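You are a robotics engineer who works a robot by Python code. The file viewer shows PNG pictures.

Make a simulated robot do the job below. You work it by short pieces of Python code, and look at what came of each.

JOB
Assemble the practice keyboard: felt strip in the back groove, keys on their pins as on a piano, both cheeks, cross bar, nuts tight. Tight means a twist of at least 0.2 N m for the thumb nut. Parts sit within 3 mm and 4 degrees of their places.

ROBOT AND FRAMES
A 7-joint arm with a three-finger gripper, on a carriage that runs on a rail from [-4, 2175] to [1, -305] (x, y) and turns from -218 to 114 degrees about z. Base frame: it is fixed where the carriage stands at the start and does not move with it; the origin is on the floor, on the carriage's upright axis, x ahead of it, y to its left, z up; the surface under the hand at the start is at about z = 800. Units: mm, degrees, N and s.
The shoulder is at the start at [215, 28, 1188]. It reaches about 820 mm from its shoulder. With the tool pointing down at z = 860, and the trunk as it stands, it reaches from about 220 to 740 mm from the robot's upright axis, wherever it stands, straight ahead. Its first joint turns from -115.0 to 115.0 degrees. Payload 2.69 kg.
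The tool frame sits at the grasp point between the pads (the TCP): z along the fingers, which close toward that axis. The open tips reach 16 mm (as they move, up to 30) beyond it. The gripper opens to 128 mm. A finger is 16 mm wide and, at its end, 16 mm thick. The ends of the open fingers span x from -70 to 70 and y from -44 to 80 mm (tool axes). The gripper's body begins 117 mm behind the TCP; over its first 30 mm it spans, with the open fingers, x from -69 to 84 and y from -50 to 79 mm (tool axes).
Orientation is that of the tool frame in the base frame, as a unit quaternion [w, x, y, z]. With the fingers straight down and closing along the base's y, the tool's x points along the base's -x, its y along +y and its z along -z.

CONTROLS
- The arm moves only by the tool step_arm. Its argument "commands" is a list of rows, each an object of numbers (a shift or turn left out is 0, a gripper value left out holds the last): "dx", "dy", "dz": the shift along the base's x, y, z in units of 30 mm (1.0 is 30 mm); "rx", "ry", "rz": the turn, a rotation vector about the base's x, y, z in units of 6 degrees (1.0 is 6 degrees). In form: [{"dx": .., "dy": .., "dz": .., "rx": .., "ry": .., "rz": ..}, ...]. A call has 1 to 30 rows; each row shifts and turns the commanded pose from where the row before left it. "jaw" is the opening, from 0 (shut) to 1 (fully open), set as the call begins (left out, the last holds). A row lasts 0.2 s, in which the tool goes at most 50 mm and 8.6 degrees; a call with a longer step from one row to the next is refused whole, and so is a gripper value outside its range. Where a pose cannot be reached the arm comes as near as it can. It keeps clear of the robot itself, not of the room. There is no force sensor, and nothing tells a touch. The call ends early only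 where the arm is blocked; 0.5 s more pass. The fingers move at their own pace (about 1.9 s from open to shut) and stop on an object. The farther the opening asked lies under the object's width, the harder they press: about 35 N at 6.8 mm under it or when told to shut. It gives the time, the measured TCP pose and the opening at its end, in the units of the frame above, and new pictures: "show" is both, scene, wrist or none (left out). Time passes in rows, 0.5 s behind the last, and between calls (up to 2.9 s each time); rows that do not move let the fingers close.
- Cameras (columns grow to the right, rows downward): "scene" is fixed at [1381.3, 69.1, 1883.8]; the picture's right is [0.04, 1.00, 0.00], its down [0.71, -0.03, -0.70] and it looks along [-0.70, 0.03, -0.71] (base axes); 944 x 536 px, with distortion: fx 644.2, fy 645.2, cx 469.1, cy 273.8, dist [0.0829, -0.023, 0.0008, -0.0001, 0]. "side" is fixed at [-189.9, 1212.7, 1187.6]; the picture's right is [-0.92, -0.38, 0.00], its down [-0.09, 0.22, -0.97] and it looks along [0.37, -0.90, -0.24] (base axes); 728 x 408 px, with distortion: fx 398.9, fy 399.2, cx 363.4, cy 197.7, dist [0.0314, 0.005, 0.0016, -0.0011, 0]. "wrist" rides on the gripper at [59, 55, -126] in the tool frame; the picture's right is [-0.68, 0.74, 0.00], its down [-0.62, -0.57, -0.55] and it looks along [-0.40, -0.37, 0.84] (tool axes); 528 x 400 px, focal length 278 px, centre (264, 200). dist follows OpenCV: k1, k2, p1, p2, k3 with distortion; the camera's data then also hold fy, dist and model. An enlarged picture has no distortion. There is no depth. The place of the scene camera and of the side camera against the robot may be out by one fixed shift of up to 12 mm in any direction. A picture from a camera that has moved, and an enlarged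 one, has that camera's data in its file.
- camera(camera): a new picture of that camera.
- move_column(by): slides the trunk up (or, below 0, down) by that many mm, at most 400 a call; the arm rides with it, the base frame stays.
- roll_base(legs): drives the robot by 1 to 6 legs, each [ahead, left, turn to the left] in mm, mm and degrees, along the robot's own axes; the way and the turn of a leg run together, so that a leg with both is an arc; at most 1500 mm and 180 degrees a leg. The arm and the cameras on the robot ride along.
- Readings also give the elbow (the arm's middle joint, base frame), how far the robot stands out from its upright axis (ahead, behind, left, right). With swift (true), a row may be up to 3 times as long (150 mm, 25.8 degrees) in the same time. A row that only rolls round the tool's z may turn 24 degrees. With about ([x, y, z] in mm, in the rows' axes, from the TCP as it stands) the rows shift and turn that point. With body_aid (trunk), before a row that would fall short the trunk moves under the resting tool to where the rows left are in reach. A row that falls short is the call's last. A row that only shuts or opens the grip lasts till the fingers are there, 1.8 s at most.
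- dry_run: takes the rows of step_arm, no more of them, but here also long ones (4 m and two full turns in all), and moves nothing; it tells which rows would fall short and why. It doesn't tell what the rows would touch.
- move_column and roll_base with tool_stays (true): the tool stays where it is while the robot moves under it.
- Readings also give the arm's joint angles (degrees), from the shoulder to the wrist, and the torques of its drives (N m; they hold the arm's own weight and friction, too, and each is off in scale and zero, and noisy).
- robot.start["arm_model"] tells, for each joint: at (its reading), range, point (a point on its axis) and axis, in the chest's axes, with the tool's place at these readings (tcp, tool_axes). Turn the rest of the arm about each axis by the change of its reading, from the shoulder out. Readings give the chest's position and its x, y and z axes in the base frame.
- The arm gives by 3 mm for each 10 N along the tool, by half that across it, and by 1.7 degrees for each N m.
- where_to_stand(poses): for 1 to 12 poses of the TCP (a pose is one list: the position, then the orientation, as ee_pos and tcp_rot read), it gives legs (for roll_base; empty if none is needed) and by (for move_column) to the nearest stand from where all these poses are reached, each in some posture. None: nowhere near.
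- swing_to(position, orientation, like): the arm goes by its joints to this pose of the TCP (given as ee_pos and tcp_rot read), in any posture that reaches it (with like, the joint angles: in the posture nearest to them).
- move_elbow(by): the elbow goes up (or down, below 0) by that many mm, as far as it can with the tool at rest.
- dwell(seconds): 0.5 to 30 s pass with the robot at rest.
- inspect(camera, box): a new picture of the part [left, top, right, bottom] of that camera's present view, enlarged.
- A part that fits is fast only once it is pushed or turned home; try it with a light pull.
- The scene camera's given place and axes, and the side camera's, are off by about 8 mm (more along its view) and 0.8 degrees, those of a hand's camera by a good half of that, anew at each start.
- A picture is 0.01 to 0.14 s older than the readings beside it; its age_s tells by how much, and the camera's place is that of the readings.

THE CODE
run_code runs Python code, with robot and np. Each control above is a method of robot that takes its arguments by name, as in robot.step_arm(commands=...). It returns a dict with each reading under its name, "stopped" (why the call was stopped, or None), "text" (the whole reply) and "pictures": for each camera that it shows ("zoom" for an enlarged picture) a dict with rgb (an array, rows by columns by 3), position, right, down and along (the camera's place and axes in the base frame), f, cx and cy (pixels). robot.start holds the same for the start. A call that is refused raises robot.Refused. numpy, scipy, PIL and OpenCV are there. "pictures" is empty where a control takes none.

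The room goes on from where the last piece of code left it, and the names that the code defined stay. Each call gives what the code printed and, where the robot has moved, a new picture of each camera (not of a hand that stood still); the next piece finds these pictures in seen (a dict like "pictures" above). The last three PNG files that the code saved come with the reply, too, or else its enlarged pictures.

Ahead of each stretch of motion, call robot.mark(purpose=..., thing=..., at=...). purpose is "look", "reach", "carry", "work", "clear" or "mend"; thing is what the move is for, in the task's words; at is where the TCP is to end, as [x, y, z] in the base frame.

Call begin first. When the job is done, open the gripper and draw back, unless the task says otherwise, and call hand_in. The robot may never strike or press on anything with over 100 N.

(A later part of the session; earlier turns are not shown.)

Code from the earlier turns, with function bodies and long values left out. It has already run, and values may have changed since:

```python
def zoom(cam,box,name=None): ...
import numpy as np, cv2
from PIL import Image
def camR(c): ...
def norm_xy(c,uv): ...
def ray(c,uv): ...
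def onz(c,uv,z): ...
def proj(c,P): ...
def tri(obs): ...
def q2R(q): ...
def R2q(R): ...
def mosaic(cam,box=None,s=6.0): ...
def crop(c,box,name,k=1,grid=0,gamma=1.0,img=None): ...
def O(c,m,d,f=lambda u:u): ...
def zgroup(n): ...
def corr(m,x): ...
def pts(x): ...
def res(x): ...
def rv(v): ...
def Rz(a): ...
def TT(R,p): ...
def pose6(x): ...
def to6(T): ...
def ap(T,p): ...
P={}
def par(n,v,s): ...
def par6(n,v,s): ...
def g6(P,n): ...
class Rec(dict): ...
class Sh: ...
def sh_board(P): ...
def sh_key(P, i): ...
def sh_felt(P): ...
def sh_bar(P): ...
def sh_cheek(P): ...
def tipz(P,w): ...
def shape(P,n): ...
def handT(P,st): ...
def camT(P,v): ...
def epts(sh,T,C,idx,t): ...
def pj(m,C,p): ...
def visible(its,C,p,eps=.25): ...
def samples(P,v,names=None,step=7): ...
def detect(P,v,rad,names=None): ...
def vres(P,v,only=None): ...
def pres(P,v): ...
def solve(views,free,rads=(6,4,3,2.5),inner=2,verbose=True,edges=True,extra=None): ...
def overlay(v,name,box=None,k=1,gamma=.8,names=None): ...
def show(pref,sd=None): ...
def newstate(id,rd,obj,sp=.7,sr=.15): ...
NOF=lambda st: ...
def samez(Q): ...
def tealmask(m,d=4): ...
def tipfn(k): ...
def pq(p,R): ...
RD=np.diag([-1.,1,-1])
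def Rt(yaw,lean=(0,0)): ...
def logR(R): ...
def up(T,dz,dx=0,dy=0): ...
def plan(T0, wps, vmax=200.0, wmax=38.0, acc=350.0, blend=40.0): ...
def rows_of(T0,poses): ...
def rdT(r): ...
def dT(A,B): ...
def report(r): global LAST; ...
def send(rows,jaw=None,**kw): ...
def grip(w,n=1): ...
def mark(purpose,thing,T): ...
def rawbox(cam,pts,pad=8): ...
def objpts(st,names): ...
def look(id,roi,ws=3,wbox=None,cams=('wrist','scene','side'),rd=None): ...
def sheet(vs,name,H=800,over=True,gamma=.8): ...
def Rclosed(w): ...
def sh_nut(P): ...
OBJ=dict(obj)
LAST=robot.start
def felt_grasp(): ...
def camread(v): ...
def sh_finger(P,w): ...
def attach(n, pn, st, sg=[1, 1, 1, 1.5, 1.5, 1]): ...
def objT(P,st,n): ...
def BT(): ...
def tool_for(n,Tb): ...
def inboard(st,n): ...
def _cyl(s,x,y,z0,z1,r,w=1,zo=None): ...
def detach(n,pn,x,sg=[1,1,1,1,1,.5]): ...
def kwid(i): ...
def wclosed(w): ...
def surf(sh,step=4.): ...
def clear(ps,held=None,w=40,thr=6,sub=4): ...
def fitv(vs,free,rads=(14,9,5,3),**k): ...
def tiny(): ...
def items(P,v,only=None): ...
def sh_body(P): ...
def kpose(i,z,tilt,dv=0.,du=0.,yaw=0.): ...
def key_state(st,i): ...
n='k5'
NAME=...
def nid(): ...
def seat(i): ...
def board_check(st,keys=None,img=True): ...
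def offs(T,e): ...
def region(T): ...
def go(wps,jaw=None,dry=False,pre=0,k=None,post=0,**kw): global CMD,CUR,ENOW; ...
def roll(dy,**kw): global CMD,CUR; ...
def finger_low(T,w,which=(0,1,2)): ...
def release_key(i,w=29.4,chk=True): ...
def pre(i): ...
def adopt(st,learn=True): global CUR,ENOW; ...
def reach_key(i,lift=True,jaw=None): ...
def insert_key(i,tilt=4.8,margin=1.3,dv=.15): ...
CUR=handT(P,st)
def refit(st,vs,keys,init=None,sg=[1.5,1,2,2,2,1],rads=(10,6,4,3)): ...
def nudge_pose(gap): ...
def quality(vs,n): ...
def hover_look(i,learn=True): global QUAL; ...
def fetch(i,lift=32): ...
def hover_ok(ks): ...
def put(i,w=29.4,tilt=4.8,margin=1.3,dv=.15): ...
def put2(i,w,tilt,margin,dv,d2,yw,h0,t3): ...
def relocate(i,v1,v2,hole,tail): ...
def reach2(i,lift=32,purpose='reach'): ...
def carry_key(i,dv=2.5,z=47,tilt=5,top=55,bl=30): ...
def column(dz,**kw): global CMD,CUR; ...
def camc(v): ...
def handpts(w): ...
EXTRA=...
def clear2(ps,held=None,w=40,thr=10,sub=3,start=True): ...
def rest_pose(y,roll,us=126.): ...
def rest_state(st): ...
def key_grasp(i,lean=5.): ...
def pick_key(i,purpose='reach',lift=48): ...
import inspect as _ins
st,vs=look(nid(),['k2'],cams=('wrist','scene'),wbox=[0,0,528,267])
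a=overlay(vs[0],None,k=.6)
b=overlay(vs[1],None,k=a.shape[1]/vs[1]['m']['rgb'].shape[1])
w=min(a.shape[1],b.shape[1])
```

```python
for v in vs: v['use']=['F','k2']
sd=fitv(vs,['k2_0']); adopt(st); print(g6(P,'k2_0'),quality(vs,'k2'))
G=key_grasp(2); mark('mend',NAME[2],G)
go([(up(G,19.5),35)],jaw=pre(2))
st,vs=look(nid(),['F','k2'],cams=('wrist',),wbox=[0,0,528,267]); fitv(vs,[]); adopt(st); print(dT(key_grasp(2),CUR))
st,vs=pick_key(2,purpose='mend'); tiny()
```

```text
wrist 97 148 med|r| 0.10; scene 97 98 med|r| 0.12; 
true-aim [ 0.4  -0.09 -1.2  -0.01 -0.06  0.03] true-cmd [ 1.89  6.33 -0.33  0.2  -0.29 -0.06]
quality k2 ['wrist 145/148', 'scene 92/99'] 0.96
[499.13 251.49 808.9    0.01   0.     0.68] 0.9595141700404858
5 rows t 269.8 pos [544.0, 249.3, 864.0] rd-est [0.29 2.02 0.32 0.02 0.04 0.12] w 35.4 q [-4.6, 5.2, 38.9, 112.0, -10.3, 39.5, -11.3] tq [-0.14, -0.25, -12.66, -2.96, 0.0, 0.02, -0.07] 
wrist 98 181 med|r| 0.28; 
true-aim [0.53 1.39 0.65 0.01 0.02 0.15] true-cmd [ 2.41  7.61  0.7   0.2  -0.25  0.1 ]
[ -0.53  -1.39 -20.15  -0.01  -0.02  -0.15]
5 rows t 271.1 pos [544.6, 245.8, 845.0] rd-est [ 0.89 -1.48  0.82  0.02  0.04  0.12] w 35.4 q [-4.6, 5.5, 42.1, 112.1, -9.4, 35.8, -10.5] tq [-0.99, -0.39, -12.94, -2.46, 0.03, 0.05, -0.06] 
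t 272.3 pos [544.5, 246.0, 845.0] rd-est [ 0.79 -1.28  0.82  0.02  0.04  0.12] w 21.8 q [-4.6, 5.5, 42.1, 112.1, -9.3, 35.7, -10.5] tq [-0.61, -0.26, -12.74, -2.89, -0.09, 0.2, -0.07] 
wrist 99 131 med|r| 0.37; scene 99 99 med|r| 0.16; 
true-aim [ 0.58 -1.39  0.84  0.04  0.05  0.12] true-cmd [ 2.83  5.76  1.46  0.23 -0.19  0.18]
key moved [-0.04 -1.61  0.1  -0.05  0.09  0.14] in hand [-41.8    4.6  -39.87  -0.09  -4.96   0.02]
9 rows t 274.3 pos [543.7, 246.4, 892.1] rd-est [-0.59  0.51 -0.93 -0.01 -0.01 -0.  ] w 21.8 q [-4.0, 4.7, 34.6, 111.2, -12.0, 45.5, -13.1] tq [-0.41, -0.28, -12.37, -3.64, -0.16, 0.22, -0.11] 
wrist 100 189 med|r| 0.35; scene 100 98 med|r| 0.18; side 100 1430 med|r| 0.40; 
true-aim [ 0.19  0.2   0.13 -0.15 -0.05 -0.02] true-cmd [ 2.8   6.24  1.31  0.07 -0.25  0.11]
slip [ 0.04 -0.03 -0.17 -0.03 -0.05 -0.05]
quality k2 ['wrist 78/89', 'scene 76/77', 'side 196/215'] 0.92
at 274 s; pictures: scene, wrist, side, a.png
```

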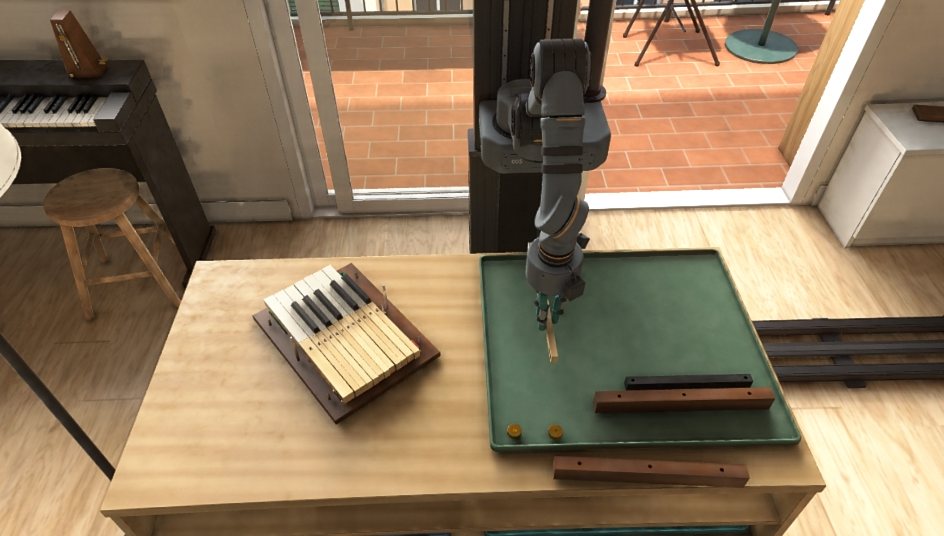

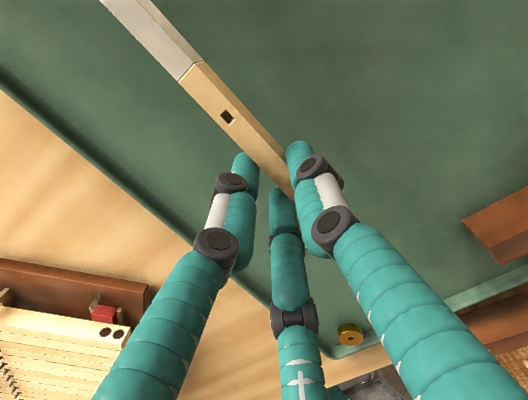

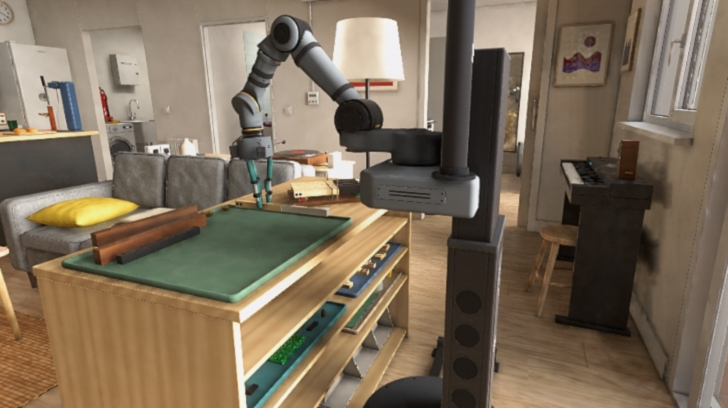

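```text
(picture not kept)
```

```python
n='k2'
for z,dv in ((47,2.5),(37,.15),(24,.15)):
    T=tool_for(n,kpose(2,z,5,dv=dv)); print(z,clear2([T],held=n,w=22,thr=20,start=False))
    print('   open',{k:v for k,v in clear2([T],held=n,w=46,thr=20,start=False).items() if not k.startswith('k2')})
st,vs,ks=carry_key(2); hover_ok(ks)
```

```text
47 {'k2-board': '8.2@33%', 'k2-k3': '3.5@33%', 'k2-k4': '3.4@33%'}
   open {'fing-board': '19.3@33%'}
37 {'fing-board': '18.3@33%', 'fing-k3': '15.0@33%', 'fing-k4': '15.2@33%', 'k2-board': '4.6@33%', 'k2-k3': '1.0@33%', 'k2-k4': '1.3@33%'}
   open {'fing-board': '10.6@33%', 'fing-k3': '14.3@33%', 'fing-k4': '14.5@33%', 'fing-k6': '17.2@33%'}
24 {'fing-board': '15.9@33%', 'fing-k3': '2.0@33%', 'fing-k4': '2.2@33%', 'fing-k6': '15.4@33%', 'k2-board': '4.6@33%', 'k2-k3': '1.1@33%', 'k2-k4': '0.2@33%'}
   open {'fing-board': '6.7@33%', 'fing-k3': '1.3@33%', 'fing-k4': '1.5@33%', 'fing-k6': '9.3@33%'}
clear {'k2-board': '8.2@100%', 'k2-k3': '4.0@100%', 'k2-k4': '3.8@100%'} 18
18 rows t 278.4 pos [512.5, -66.0, 902.7] rd-est [ 0.32  2.1  -1.3   0.08  0.1  -0.17] w 21.8 q [30.7, 5.0, 38.6, 98.7, -13.0, 50.1, -86.3] tq [-0.62, -0.23, -13.31, -4.5, -0.09, -0.11, -0.09] 
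wrist 101 1359 med|r| 0.38; scene 101 2822 med|r| 0.28; side 101 1098 med|r| 0.47; 
true-aim [ 0.38  0.96  0.19  0.02  0.11 -0.13] true-cmd [ 2.28  7.43  1.52  0.17 -0.09 -0.14]
in hand [-41.67   4.59 -39.93  -0.2   -5.06  -0.09]
k2 hole du 0.43 dv 3.19 z 47.36 | front dv 4.26 z 33.90 | tail dv 2.23 z 59.50 | roll 0.01 tilt 4.98 yaw -0.40
quality k2 ['wrist 65/88', 'scene 189/191', 'side 144/201'] 0.83
at 278 s; pictures: scene, wrist, side, a.png
```

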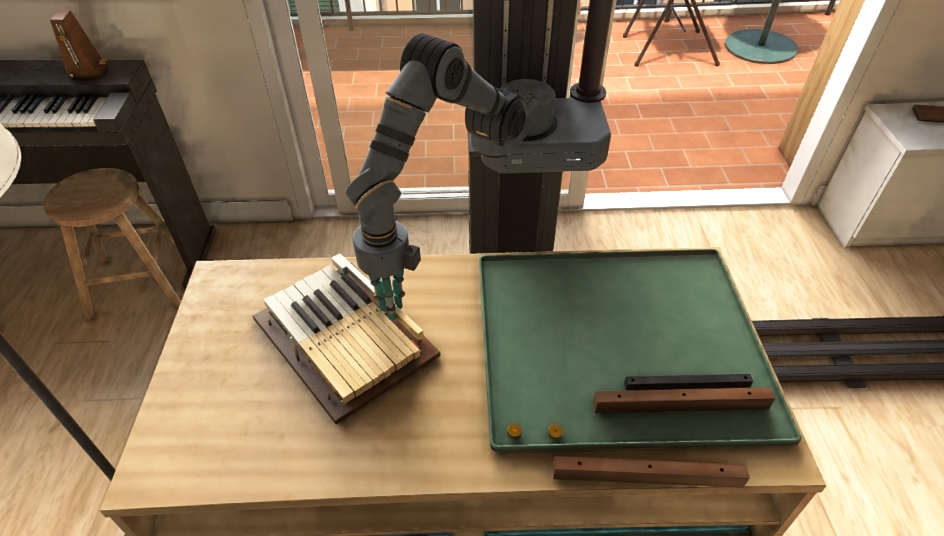

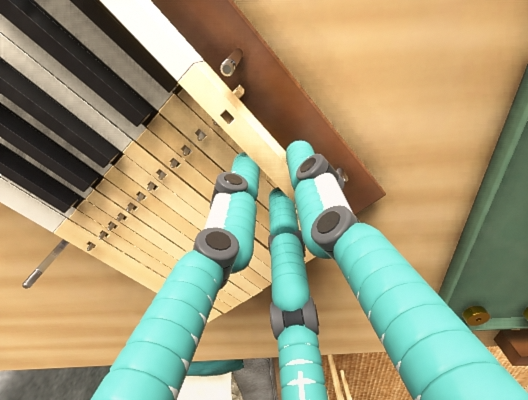

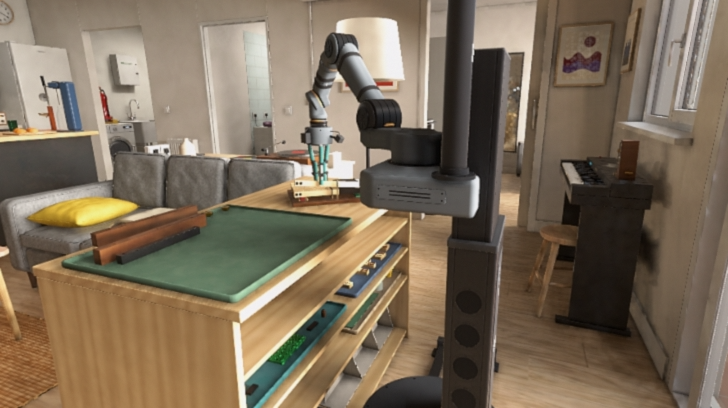

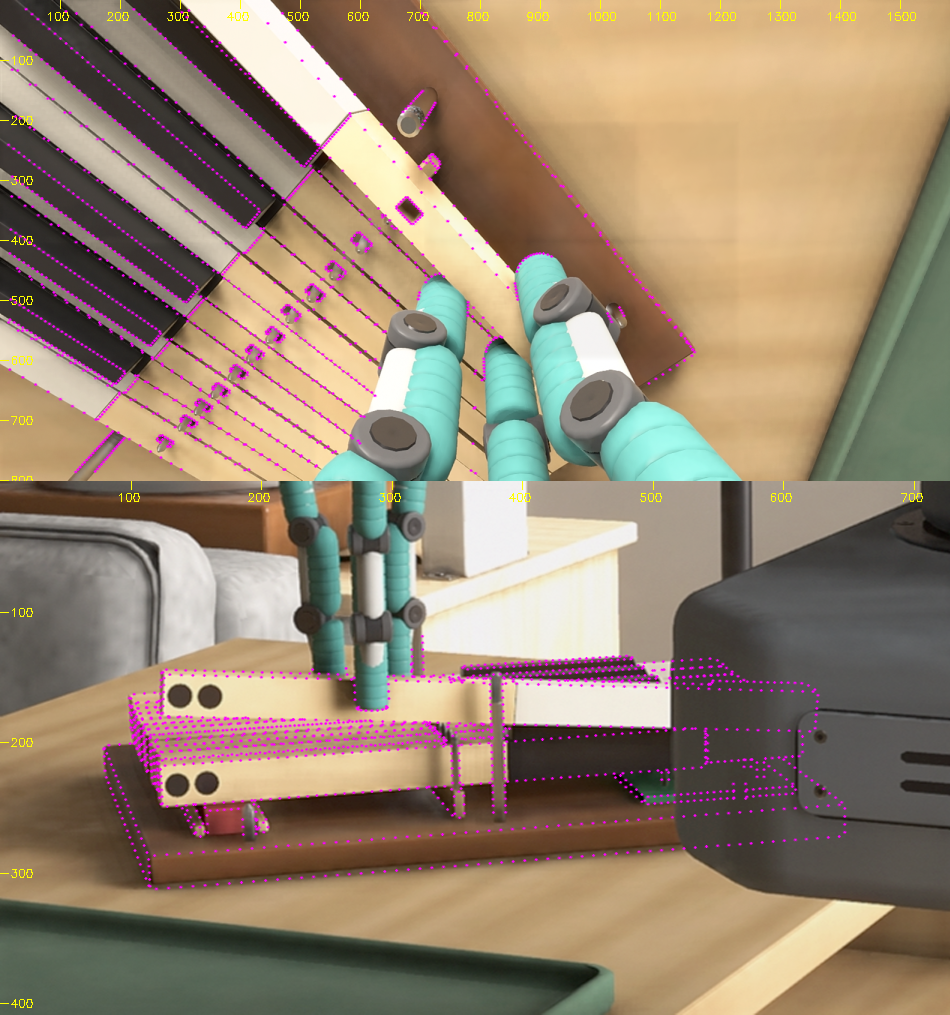

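```python
st,vs,ks=put(2,36,tilt=5.2)
```

```text
4 rows t 279.5 pos [513.5, -71.4, 891.1] rd-est [-0.2  -1.62 -2.75  0.39  0.12  0.34] w 21.8 q [30.9, 5.0, 40.6, 98.1, -12.6, 48.7, -86.6] tq [-1.11, -0.16, -14.03, -4.14, -0.07, 0.06, -0.09] 
wrist 102 1289 med|r| 0.37; scene 102 2751 med|r| 0.28; side 102 955 med|r| 0.36; 
true-aim [ 0.08 -0.6  -1.01  0.08  0.14  0.22] true-cmd [2.25 6.53 0.45 0.25 0.02 0.13]
in hand [-41.62   4.5  -40.05  -0.31  -5.1   -0.1 ]
k2 hole du -0.62 dv -0.52 z 35.93 | front dv -0.94 z 22.49 | tail dv -0.14 z 48.04 | roll 0.04 tilt 4.97 yaw 0.16
quality k2 ['wrist 65/87', 'scene 144/147', 'side 139/201'] 0.80
zf 23.311227576961496 yaw 0.2
4 rows t 280.7 pos [515.6, -70.5, 881.2] rd-est [ 1.66 -1.16  0.81 -0.02  0.11 -0.29] w 21.8 q [30.7, 5.1, 42.1, 98.3, -12.0, 46.6, -85.8] tq [-1.16, -0.31, -14.3, -3.67, -0.18, -0.23, -0.07] 
wrist 103 1188 med|r| 0.39; scene 103 2690 med|r| 0.31; side 103 1047 med|r| 0.37; 
true-aim [ 0.79 -0.45  1.01 -0.13  0.22 -0.21] true-cmd [ 2.98  6.18  1.75  0.09  0.19 -0.14]
in hand [-41.63   4.62 -39.89  -0.17  -5.13  -0.14]
k2 hole du 0.48 dv -0.40 z 24.67 | front dv -0.25 z 11.24 | tail dv -0.53 z 36.78 | roll 0.17 tilt 4.97 yaw -0.05
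quality k2 ['wrist 62/87', 'scene 92/101', 'side 136/200'] 0.75
t 281.5 pos [515.4, -70.6, 881.3] rd-est [ 0.67 -0.81 -0.1   0.15 -0.58  0.03] w 36.0 q [30.7, 5.2, 41.8, 99.0, -11.3, 45.6, -86.0] tq [-0.42, -0.4, -13.83, -4.07, -0.12, 0.0, -0.08] 
wrist 104 1241 med|r| 0.40; scene 104 2686 med|r| 0.31; side 104 1312 med|r| 0.47; 
true-aim [-0.02 -0.08 -0.07 -0.02 -0.51 -0.02] true-cmd [ 2.96  6.09  1.67  0.07 -0.31 -0.16]
k2 hole du 0.83 dv 0.14 z 12.96 | front dv -0.16 z 13.09 | tail dv 0.41 z 12.84 | roll -0.02 tilt -0.05 yaw 0.11
quality k2 ['wrist 68/99', 'scene 94/103', 'side 126/198'] 0.72
at 282 s; pictures: scene, wrist, side, a.png
```

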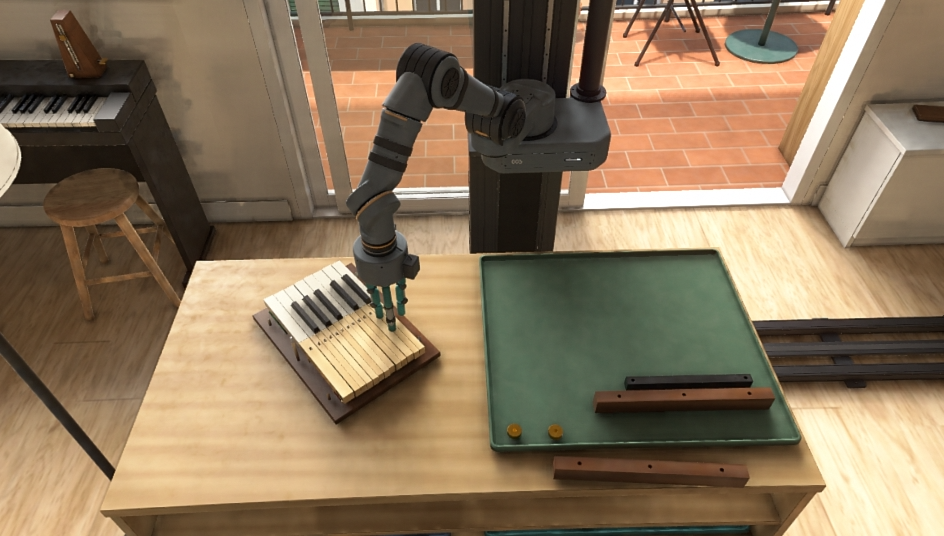

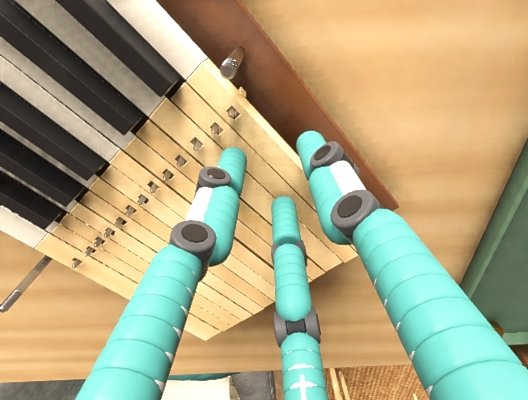

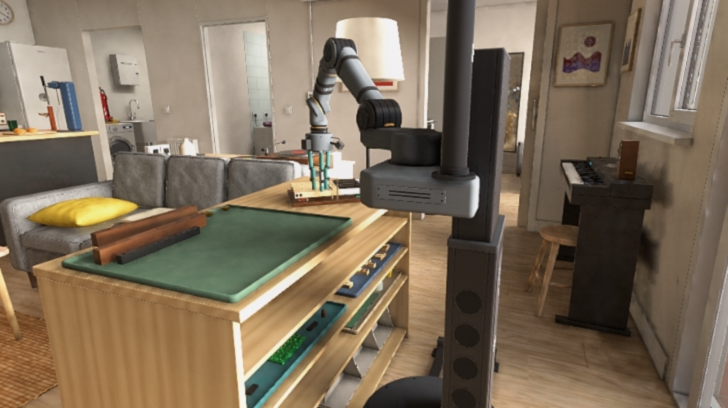

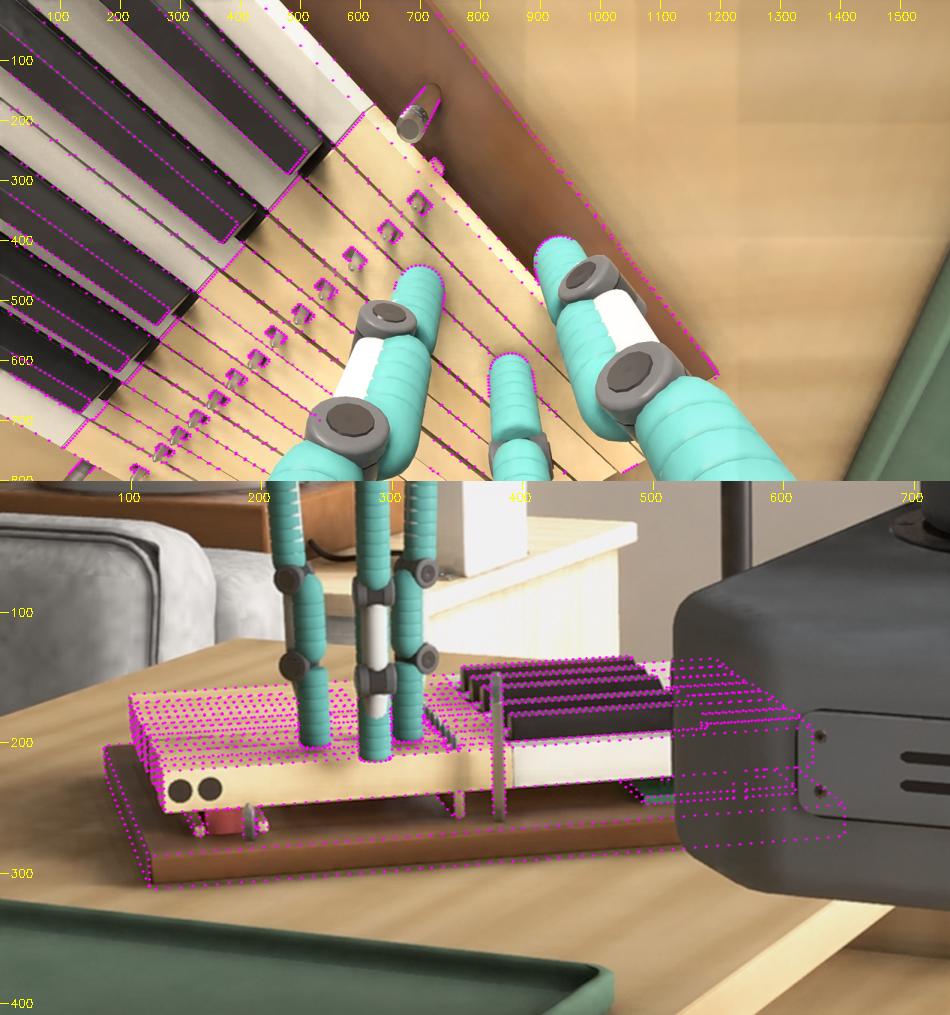

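```python
import types
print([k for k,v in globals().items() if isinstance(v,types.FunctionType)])
print(EXTRA)
print({k:v for k,v in LAST.items() if k not in('text','pictures')})
print(robot.start['arm_model'])
for n in ['cA','cB','bar','n0','n1','board']: print(n,OBJ[n],g6(P,OBJ[n][1]))
print(shape(P,'cA').B, shape(P,'bar').B, shape(P,'n0').B)
```

```text
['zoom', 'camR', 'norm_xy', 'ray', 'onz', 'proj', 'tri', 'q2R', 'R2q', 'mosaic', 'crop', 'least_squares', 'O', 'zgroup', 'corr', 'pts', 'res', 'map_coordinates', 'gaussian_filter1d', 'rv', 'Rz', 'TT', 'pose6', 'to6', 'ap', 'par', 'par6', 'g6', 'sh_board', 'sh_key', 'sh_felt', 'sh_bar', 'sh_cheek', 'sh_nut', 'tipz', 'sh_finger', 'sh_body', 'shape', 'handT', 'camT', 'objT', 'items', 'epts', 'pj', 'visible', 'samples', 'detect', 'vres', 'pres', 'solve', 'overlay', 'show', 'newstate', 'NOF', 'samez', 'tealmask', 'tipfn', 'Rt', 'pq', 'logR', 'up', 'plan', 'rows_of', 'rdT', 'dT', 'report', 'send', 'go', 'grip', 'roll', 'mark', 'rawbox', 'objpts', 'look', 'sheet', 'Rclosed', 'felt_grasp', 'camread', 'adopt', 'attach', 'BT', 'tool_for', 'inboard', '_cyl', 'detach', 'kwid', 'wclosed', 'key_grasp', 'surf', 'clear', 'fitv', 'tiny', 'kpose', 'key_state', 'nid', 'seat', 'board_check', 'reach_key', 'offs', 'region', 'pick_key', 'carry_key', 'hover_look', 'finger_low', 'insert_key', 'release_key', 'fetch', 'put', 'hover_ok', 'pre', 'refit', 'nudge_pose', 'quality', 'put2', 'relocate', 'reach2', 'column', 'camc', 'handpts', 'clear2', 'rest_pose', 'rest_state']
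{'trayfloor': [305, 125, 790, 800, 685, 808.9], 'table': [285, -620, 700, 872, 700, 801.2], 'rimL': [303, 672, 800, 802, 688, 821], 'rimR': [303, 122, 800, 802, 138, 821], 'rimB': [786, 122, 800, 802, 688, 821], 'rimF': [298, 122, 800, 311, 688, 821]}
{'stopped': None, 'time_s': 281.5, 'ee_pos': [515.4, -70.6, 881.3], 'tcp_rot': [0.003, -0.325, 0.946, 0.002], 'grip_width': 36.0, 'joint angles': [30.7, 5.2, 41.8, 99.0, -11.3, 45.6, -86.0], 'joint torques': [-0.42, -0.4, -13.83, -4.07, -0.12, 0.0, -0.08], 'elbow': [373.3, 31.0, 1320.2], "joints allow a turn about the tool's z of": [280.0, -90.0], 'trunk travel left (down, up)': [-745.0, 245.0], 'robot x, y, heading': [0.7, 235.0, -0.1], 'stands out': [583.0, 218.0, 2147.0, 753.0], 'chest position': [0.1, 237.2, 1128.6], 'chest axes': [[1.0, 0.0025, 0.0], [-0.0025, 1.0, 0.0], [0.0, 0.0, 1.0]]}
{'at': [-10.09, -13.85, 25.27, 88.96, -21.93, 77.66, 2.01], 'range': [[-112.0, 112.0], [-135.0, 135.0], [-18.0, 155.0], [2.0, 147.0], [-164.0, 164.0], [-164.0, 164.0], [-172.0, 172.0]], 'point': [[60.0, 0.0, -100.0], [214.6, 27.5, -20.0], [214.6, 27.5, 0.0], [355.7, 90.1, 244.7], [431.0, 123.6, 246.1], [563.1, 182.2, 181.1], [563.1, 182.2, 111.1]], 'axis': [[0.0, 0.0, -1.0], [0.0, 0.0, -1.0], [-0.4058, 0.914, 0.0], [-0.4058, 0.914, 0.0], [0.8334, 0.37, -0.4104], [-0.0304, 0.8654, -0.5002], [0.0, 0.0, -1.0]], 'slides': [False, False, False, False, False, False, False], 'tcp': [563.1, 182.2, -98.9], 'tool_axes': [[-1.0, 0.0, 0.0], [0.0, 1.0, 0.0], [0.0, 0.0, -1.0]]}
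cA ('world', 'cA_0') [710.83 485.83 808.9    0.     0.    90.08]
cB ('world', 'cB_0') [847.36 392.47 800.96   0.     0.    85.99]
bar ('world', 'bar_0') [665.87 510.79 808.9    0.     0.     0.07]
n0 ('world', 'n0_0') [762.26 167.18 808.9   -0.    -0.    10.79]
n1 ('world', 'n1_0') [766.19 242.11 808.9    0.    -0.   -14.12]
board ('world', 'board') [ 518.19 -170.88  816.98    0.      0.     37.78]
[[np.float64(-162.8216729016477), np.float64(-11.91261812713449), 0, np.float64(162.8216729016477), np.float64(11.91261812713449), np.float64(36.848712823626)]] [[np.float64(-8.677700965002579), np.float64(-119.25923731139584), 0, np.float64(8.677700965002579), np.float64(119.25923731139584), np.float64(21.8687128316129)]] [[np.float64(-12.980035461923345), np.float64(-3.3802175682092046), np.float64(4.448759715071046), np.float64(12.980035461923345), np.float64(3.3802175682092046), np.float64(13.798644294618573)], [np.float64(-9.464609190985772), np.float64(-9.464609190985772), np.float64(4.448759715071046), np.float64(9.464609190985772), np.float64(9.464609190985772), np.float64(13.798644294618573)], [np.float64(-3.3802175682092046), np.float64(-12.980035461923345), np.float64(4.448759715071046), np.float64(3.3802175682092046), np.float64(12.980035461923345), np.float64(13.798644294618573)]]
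at 282 s; pictures: none, as the robot has not moved
```

```python
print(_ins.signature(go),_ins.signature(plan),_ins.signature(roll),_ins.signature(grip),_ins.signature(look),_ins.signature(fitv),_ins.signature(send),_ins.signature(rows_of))
board_check(st)
CW=2*11.9126; CH=36.85
def cheek_grasp(n,lean,e,gx=0.):
    K=pose6(g6(P,OBJ[n][1])); a=np.radians(lean); d=(e+(CW+8)*np.sin(a))/np.cos(a)
    R=((CW+8)*np.cos(a)+d*np.sin(a)+8)/1.5; w=2*(R-8)
    F=K@TT(rv([-lean,0,0]),[gx,-CW/2,CH])@TT(RD,[0,0,0])
    return F@TT(np.eye(3),[0,0.5*R-8,-(tipz(P,w)-8-e)]),w,d
def back(T,d): return T@TT(np.eye(3),[0,0,-d])
G,wB,d=cheek_grasp('cB',25,4.5); print(G.round(2),wB,d,'wrist',ap(G,[0,0,-280]))
print(clear2([G],w=wB,thr=25,start=False)); print(clear2([back(G,45),G],w=66,thr=25,start=False))
print(pq(G))
print([tipz(P,w) for w in (20,37,43,66,80)])
```

```text
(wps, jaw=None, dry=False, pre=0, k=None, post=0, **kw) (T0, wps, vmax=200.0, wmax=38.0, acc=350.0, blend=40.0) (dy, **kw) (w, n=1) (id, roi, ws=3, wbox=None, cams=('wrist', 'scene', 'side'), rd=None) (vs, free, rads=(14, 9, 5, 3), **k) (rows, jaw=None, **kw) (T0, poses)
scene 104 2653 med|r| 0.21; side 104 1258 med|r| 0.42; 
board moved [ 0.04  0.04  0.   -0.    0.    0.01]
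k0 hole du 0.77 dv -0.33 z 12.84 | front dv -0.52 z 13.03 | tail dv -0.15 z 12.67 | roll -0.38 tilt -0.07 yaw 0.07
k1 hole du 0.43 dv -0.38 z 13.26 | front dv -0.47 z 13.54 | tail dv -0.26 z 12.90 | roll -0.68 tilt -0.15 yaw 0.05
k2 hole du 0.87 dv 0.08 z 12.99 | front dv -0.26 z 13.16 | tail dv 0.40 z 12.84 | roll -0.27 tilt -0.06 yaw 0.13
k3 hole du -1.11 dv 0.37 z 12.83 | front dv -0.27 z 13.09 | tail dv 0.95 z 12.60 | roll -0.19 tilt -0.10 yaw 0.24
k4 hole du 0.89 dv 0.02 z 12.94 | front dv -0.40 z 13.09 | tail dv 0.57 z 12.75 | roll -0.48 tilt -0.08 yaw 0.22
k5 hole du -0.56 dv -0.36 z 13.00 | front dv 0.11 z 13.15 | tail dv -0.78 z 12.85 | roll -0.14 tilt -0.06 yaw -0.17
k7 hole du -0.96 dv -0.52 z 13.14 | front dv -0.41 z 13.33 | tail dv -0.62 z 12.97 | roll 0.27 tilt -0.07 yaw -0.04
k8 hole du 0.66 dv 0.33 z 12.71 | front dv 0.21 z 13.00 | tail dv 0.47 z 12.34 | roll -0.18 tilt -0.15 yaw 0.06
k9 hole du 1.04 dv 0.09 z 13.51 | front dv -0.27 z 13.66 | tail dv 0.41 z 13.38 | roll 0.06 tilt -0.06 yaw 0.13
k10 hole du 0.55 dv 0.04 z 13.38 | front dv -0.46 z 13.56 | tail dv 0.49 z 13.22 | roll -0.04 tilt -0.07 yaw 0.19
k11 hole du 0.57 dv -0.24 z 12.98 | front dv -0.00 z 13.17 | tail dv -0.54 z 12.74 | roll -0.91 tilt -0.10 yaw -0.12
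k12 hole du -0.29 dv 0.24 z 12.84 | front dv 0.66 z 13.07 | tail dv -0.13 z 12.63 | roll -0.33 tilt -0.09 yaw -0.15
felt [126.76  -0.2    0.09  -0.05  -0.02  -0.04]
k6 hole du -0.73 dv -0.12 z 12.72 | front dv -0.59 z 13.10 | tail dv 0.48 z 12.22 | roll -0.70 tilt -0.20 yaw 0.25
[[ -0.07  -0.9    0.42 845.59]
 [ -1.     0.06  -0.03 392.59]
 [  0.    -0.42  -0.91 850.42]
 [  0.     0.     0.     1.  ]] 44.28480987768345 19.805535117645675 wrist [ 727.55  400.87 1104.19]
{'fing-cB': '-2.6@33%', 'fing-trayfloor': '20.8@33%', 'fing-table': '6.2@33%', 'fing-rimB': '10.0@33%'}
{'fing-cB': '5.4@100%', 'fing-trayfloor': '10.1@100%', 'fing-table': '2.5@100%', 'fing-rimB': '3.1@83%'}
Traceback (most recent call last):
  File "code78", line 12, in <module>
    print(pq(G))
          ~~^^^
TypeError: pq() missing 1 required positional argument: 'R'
at 282 s; pictures: a.png
```

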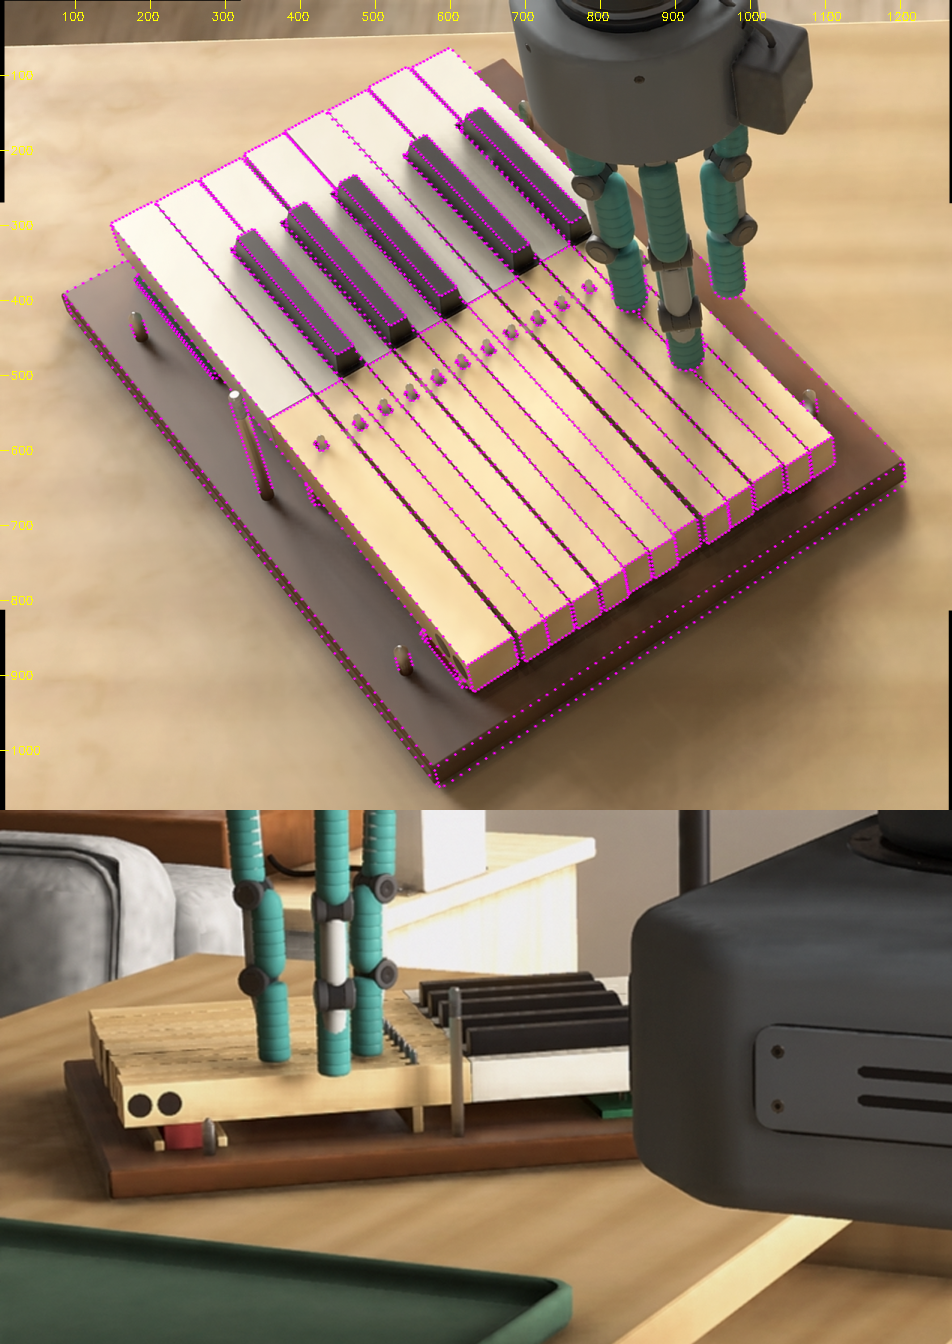

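```python
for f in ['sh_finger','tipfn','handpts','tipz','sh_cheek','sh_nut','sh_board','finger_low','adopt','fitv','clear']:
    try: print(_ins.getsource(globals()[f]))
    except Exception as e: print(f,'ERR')
print({k:round(float(v),2) for k,v in P.items() if not any(c.isdigit() for c in k) })
z1=robot.inspect(camera='side',box=[285,160,345,200])['pictures']['zoom']['rgb']
z2=robot.inspect(camera='scene',box=[545,355,785,495])['pictures']['zoom']['rgb']
Image.fromarray(z1).save('a.png'); Image.fromarray(z2).save('b.png')
```

```text
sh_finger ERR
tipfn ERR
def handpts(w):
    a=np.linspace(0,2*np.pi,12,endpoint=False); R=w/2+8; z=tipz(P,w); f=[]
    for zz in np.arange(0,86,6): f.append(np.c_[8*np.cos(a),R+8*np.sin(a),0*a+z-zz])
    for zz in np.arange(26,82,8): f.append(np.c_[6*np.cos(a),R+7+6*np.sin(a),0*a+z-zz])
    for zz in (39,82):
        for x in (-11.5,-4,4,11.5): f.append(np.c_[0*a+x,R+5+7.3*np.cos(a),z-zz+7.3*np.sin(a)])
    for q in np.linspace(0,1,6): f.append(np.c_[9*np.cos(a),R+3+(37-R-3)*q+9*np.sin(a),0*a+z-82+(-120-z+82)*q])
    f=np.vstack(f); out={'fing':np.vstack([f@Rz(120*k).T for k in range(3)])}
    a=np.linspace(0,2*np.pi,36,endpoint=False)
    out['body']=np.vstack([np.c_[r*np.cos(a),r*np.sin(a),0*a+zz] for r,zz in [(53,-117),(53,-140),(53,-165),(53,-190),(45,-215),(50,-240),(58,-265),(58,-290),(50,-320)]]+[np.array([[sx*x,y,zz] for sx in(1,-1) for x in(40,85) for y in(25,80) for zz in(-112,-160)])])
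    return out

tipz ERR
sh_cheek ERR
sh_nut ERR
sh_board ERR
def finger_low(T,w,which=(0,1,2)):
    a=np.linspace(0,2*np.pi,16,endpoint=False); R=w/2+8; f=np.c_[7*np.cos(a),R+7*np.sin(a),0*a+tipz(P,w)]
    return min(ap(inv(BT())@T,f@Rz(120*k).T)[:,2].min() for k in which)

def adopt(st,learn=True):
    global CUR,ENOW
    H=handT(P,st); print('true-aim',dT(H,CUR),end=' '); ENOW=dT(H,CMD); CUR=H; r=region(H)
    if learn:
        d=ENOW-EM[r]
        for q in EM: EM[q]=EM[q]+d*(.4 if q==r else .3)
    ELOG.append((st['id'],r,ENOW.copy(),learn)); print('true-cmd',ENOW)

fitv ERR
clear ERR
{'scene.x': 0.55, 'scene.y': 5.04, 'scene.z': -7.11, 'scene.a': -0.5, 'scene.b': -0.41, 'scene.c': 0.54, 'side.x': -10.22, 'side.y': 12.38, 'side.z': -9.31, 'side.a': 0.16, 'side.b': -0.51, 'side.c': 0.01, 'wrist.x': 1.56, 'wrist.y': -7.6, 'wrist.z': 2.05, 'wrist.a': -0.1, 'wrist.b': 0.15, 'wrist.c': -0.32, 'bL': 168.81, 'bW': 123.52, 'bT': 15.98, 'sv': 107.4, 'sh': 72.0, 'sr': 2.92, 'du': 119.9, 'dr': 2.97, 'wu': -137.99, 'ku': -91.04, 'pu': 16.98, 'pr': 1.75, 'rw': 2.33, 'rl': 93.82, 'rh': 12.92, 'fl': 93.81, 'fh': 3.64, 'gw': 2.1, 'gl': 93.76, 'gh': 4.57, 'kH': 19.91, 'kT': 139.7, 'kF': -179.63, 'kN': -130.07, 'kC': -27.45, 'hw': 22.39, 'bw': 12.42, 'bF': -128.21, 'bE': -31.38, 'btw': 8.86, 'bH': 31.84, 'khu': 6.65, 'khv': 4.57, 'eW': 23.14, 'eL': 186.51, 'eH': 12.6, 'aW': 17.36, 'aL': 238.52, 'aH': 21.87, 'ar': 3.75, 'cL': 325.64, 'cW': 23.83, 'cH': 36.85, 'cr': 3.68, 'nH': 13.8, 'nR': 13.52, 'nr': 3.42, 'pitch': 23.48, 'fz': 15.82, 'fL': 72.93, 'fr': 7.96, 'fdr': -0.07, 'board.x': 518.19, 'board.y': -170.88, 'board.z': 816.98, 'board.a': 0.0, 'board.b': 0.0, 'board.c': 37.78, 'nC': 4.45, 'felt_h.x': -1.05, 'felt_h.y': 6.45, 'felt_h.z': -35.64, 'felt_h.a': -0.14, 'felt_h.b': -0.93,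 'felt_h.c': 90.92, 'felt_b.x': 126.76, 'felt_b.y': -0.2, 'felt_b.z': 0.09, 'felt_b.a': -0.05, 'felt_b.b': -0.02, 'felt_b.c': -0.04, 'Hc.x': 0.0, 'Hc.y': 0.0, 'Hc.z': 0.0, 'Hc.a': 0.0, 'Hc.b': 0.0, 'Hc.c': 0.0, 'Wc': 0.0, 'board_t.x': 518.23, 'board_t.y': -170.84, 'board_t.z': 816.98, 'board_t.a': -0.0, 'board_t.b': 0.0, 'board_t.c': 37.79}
at 282 s; pictures: a.png, b.png
```

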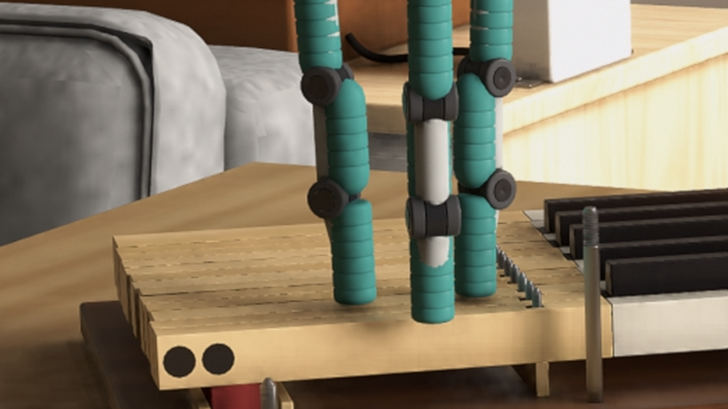

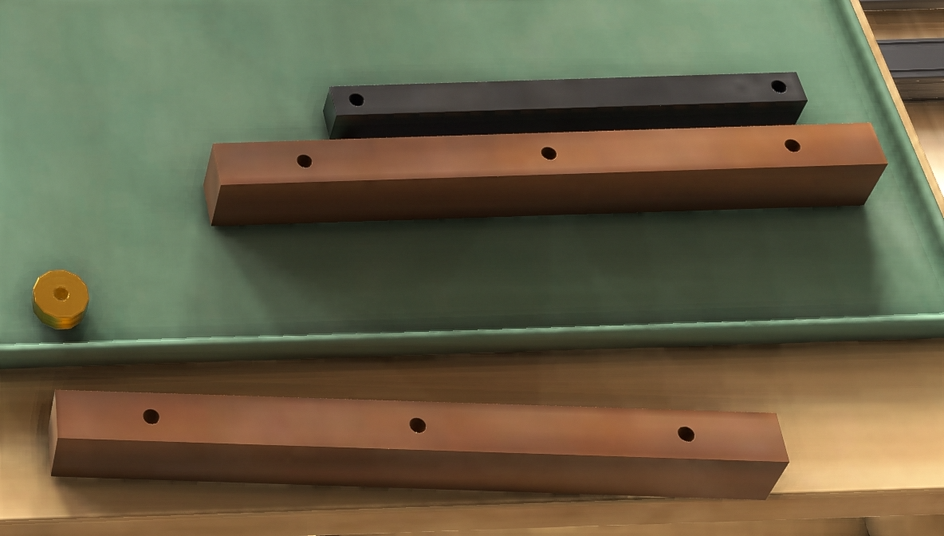

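```python
CW=P['cW']; CH=P['cH']
def cheek_grasp(n,lean,ov,gx=0.,f=2.5):
    K=pose6(g6(P,OBJ[n][1])); a=np.radians(lean); d=(ov-f+(CW+f)*np.sin(a))/np.cos(a)
    R=((CW+f)*np.cos(a)+d*np.sin(a)-f+16)/1.5; w=2*(R-8)
    F=K@TT(rv([-lean,0,0]),[gx,-CW/2,CH])@TT(RD,[0,0,0])
    return F@TT(np.eye(3),[0,0.5*R-8,-(tipz(P,w)-ov)]),w,d
G,wB,d=cheek_grasp('cB',25,9); print(G.round(2),wB,d,'wrist',ap(G,[0,0,-280]))
print([round(tipz(P,w),1) for w in (20,37,43,62,80)])
print(clear2([G],w=wB,thr=25,start=False)); print(clear2([up(G,42),G],w=62,thr=25,start=False))
DY=135
H1=up(G,42,0,-DY)
wps=[(up(CUR,35),120,25),(up(H1,12),200,30),(H1,100)]
wps=[(up(CUR,38),120,25),(H1,200)]
ps=plan(CUR,wps); print(len(ps),clear2(ps,w=62,thr=20))
r=go(wps,dry=True); print(r['text'] if isinstance(r,dict) else r)
print(robot.where_to_stand(poses=[pq(G[:3,3],G[:3,:3])])['text'])
```

```text
[[ -0.07  -0.9    0.42 844.01]
 [ -1.     0.06  -0.03 392.7 ]
 [  0.    -0.42  -0.91 853.54]
 [  0.     0.     0.     1.  ]] 44.77024556325165 19.44761574136143 wrist [ 725.97  400.98 1107.3 ]
[np.float64(28.9), np.float64(29.7), np.float64(29.7), np.float64(29.1), np.float64(27.2)]
{'fing-cB': '-0.8@33%', 'fing-trayfloor': '20.5@33%', 'fing-table': '9.2@33%', 'fing-rimB': '11.7@33%'}
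{'fing-cB': '4.9@100%', 'fing-trayfloor': '11.9@100%', 'fing-table': '6.1@100%', 'fing-rimB': '5.0@100%'}
17 {'fing-board': '0.2@1%', 'fing-k2': '11.6@1%', 'fing-k3': '4.5@1%', 'fing-k4': '4.3@1%', 'fing-k10': '18.3@1%', 'fing-cB': '15.8@100%', 'fing-k6': '6.5@1%'}
17 rows; every row is in reach
[array([[ -0.79,  -0.61,   0.  , 514.71],
       [ -0.61,   0.79,   0.  , -69.87],
       [ -0.  ,   0.  ,  -1.  , 887.54],
       [  0.  ,   0.  ,   0.  ,   1.  ]]), array([[ -0.79,  -0.62,   0.  , 515.78],
       [ -0.62,   0.79,   0.  , -68.81],
       [ -0.  ,  -0.  ,  -1.  , 905.03],
       [  0.  ,   0.  ,   0.  ,   1.  ]]), array([[ -0.77,  -0.64,   0.02, 525.86],
       [ -0.64,   0.77,  -0.  , -58.78],
       [ -0.01,  -0.01,  -1.  , 917.45],
       [  0.  ,   0.  ,   0.  ,   1.  ]]), array([[ -0.75,  -0.66,   0.04, 541.16],
       [ -0.67,   0.75,  -0.01, -43.56],
       [ -0.02,  -0.03,  -1.  , 917.41],
       [  0.  ,   0.  ,   0.  ,   1.  ]]), array([[ -0.71,  -0.71,   0.06, 564.28],
       [ -0.71,   0.71,  -0.03, -20.56],
       [ -0.03,  -0.06,  -1.  , 915.74],
       [  0.  ,   0.  ,   0.  ,   1.  ]]), array([[ -0.66,  -0.75,   0.1 , 590.96],
       [ -0.75,   0.66,  -0.04,   5.98],
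       [ -0.04,  -0.1 ,  -0.99, 913.82],
       [  0.  ,   0.  ,   0.  ,   1.  ]]), array([[ -0.6 ,  -0.79,   0.13, 617.64],
       [ -0.8 ,   0.6 ,  -0.05,  32.52],
       [ -0.04,  -0.13,  -0.99, 911.89],
       [  0.  ,   0.  ,   0.  ,   1.  ]]), array([[ -0.55,  -0.82,   0.17, 644.32],
       [ -0.84,   0.55,  -0.05,  59.06],
       [ -0.05,  -0.17,  -0.98, 909.96],
       [  0.  ,   0.  ,   0.  ,   1.  ]]), array([[ -0.49,  -0.85,   0.2 , 671.01],
       [ -0.87,   0.49,  -0.06,  85.61],
       [ -0.05,  -0.21,  -0.98, 908.03],
       [  0.  ,   0.  ,   0.  ,   1.  ]]), array([[ -0.43,  -0.87,   0.24, 697.69],
       [ -0.9 ,   0.43,  -0.06, 112.15],
       [ -0.05,  -0.24,  -0.97, 906.11],
       [  0.  ,   0.  ,   0.  ,   1.  ]]), array([[ -0.36,  -0.89,   0.27, 724.37],
       [ -0.93,   0.36,  -0.06, 138.69],
       [ -0.04,  -0.28,  -0.96, 904.18],
       [  0.  ,   0.  ,   0.  ,   1.  ]]), array([[ -0.3 ,  -0.9 ,   0.31, 751.06],
       [ -0.95,   0.3 ,  -0.06, 165.24],
       [ -0.04,  -0.31,  -0.95, 902.25],
       [  0.  ,   0.  ,   0.  ,   1.  ]]), array([[ -0.24,  -0.91,   0.34, 777.74],
       [ -0.97,   0.23,  -0.05, 191.78],
       [ -0.03,  -0.34,  -0.94, 900.32],
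       [  0.  ,   0.  ,   0.  ,   1.  ]]), array([[ -0.17,  -0.91,   0.37, 804.42],
       [ -0.99,   0.16,  -0.05, 218.32],
       [ -0.02,  -0.38,  -0.93, 898.4 ],
       [  0.  ,   0.  ,   0.  ,   1.  ]]), array([[ -0.11,  -0.91,   0.4 , 826.41],
       [ -0.99,   0.11,  -0.04, 240.2 ],
       [ -0.01,  -0.4 ,  -0.92, 896.81],
       [  0.  ,   0.  ,   0.  ,   1.  ]]), array([[ -0.08,  -0.91,   0.42, 839.61],
       [ -1.  ,   0.07,  -0.03, 253.33],
       [ -0.  ,  -0.42,  -0.91, 895.86],
       [  0.  ,   0.  ,   0.  ,   1.  ]]), array([[ -0.07,  -0.9 ,   0.42, 844.01],
       [ -1.  ,   0.06,  -0.03, 257.7 ],
       [  0.  ,  -0.42,  -0.91, 895.54],
       [  0.  ,   0.  ,   0.  ,   1.  ]])]
legs: [[-0.2, 149.1, 0.0], [0.0, 0.0, 15.0]]
by: 0.0
at 282 s; pictures: scene, wrist, side
```

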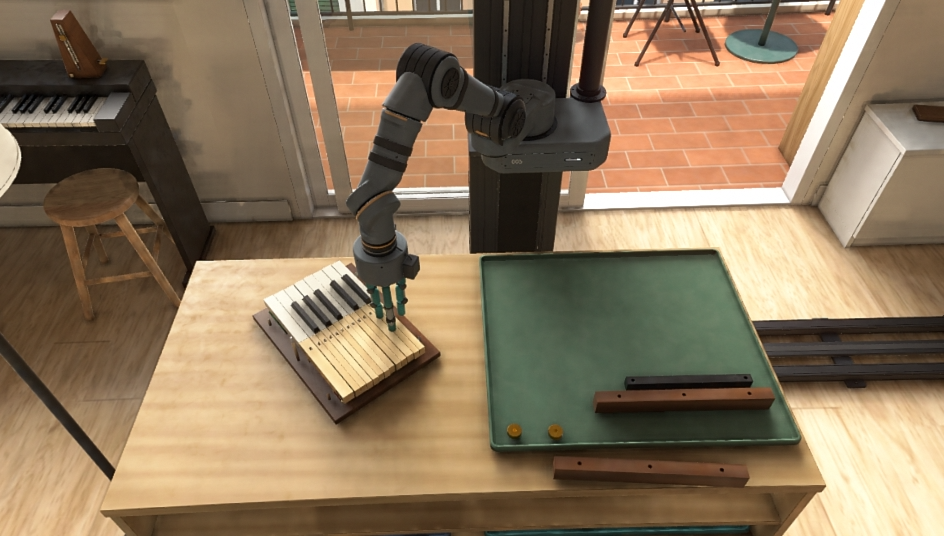

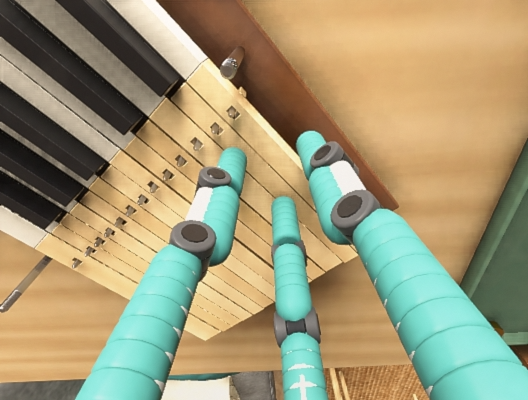

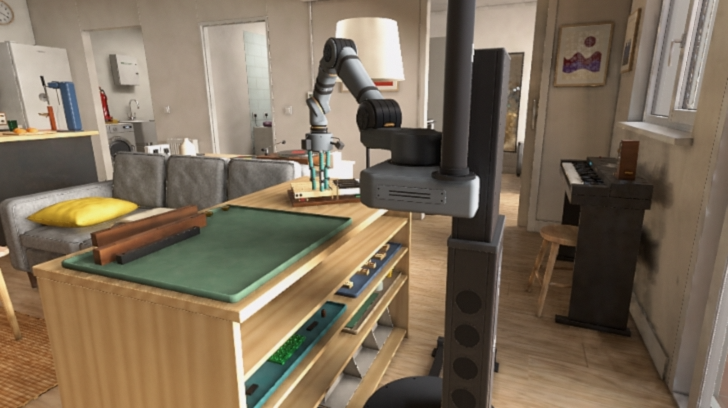

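```python
_=go(wps+[(up(G,0,2,-DY),60)],dry=True)
print(clear2(ps[:3],w=54,thr=10))
mark('reach','cheek',G)
go(wps,jaw=54)
roll(DY)
st,vs=look(nid(),['F','cB'],wbox=[0,0,528,400])
sd=fitv(vs,[]); adopt(st); print(quality(vs,'cB'))
def sheet3(vs,k=.6):
    a=overlay(vs[0],None,k=k); L=[a]+[overlay(v,None,k=a.shape[1]/v['m']['rgb'].shape[1]) for v in vs[1:]]
    w=min(x.shape[1] for x in L); Image.fromarray(np.vstack([x[:,:w] for x in L])).save('a.png')
sheet3(vs)
```

```text
19 rows; every row is in reach
{'fing-board': '3.7@22%', 'fing-k2': '9.6@11%', 'fing-k3': '4.1@11%', 'fing-k4': '3.9@11%', 'fing-k6': '7.8@11%'}
17 rows t 285.4 pos [843.1, 257.2, 892.8] rd-est [-0.91 -0.5  -2.74  0.09  0.48 -0.04] w 54.0 q [2.7, -6.4, 69.7, 40.4, -18.6, 53.2, -93.7] tq [-0.3, -0.85, -19.13, -5.84, -0.11, -0.85, -0.03] 
t 287.0 pos [844.0, 390.7, 892.6] rd-est [-0.01 -2.   -2.94  0.04  0.41 -0.22] w 54.0 q [2.8, -6.5, 69.6, 40.6, -18.5, 53.0, -93.6] tq [-0.49, -0.02, -18.55, -6.18, -0.34, -0.71, -0.02] 
[3.6, 376.7, 0.3] [0.2, 372.4, 1128.0]
wrist 105 130 med|r| 0.22; scene 105 379 med|r| 0.23; side 105 594 med|r| 0.25; 
true-aim [ 0.4  -2.04 -2.07 -0.05  0.33 -0.2 ] true-cmd [ 3.34  4.32 -0.86  0.08  0.08 -0.18]
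quality cB ['wrist 73/83', 'scene 264/267', 'side 193/200'] 0.96
0.9636363636363636
at 287 s; pictures: scene, wrist, side, a.png
```

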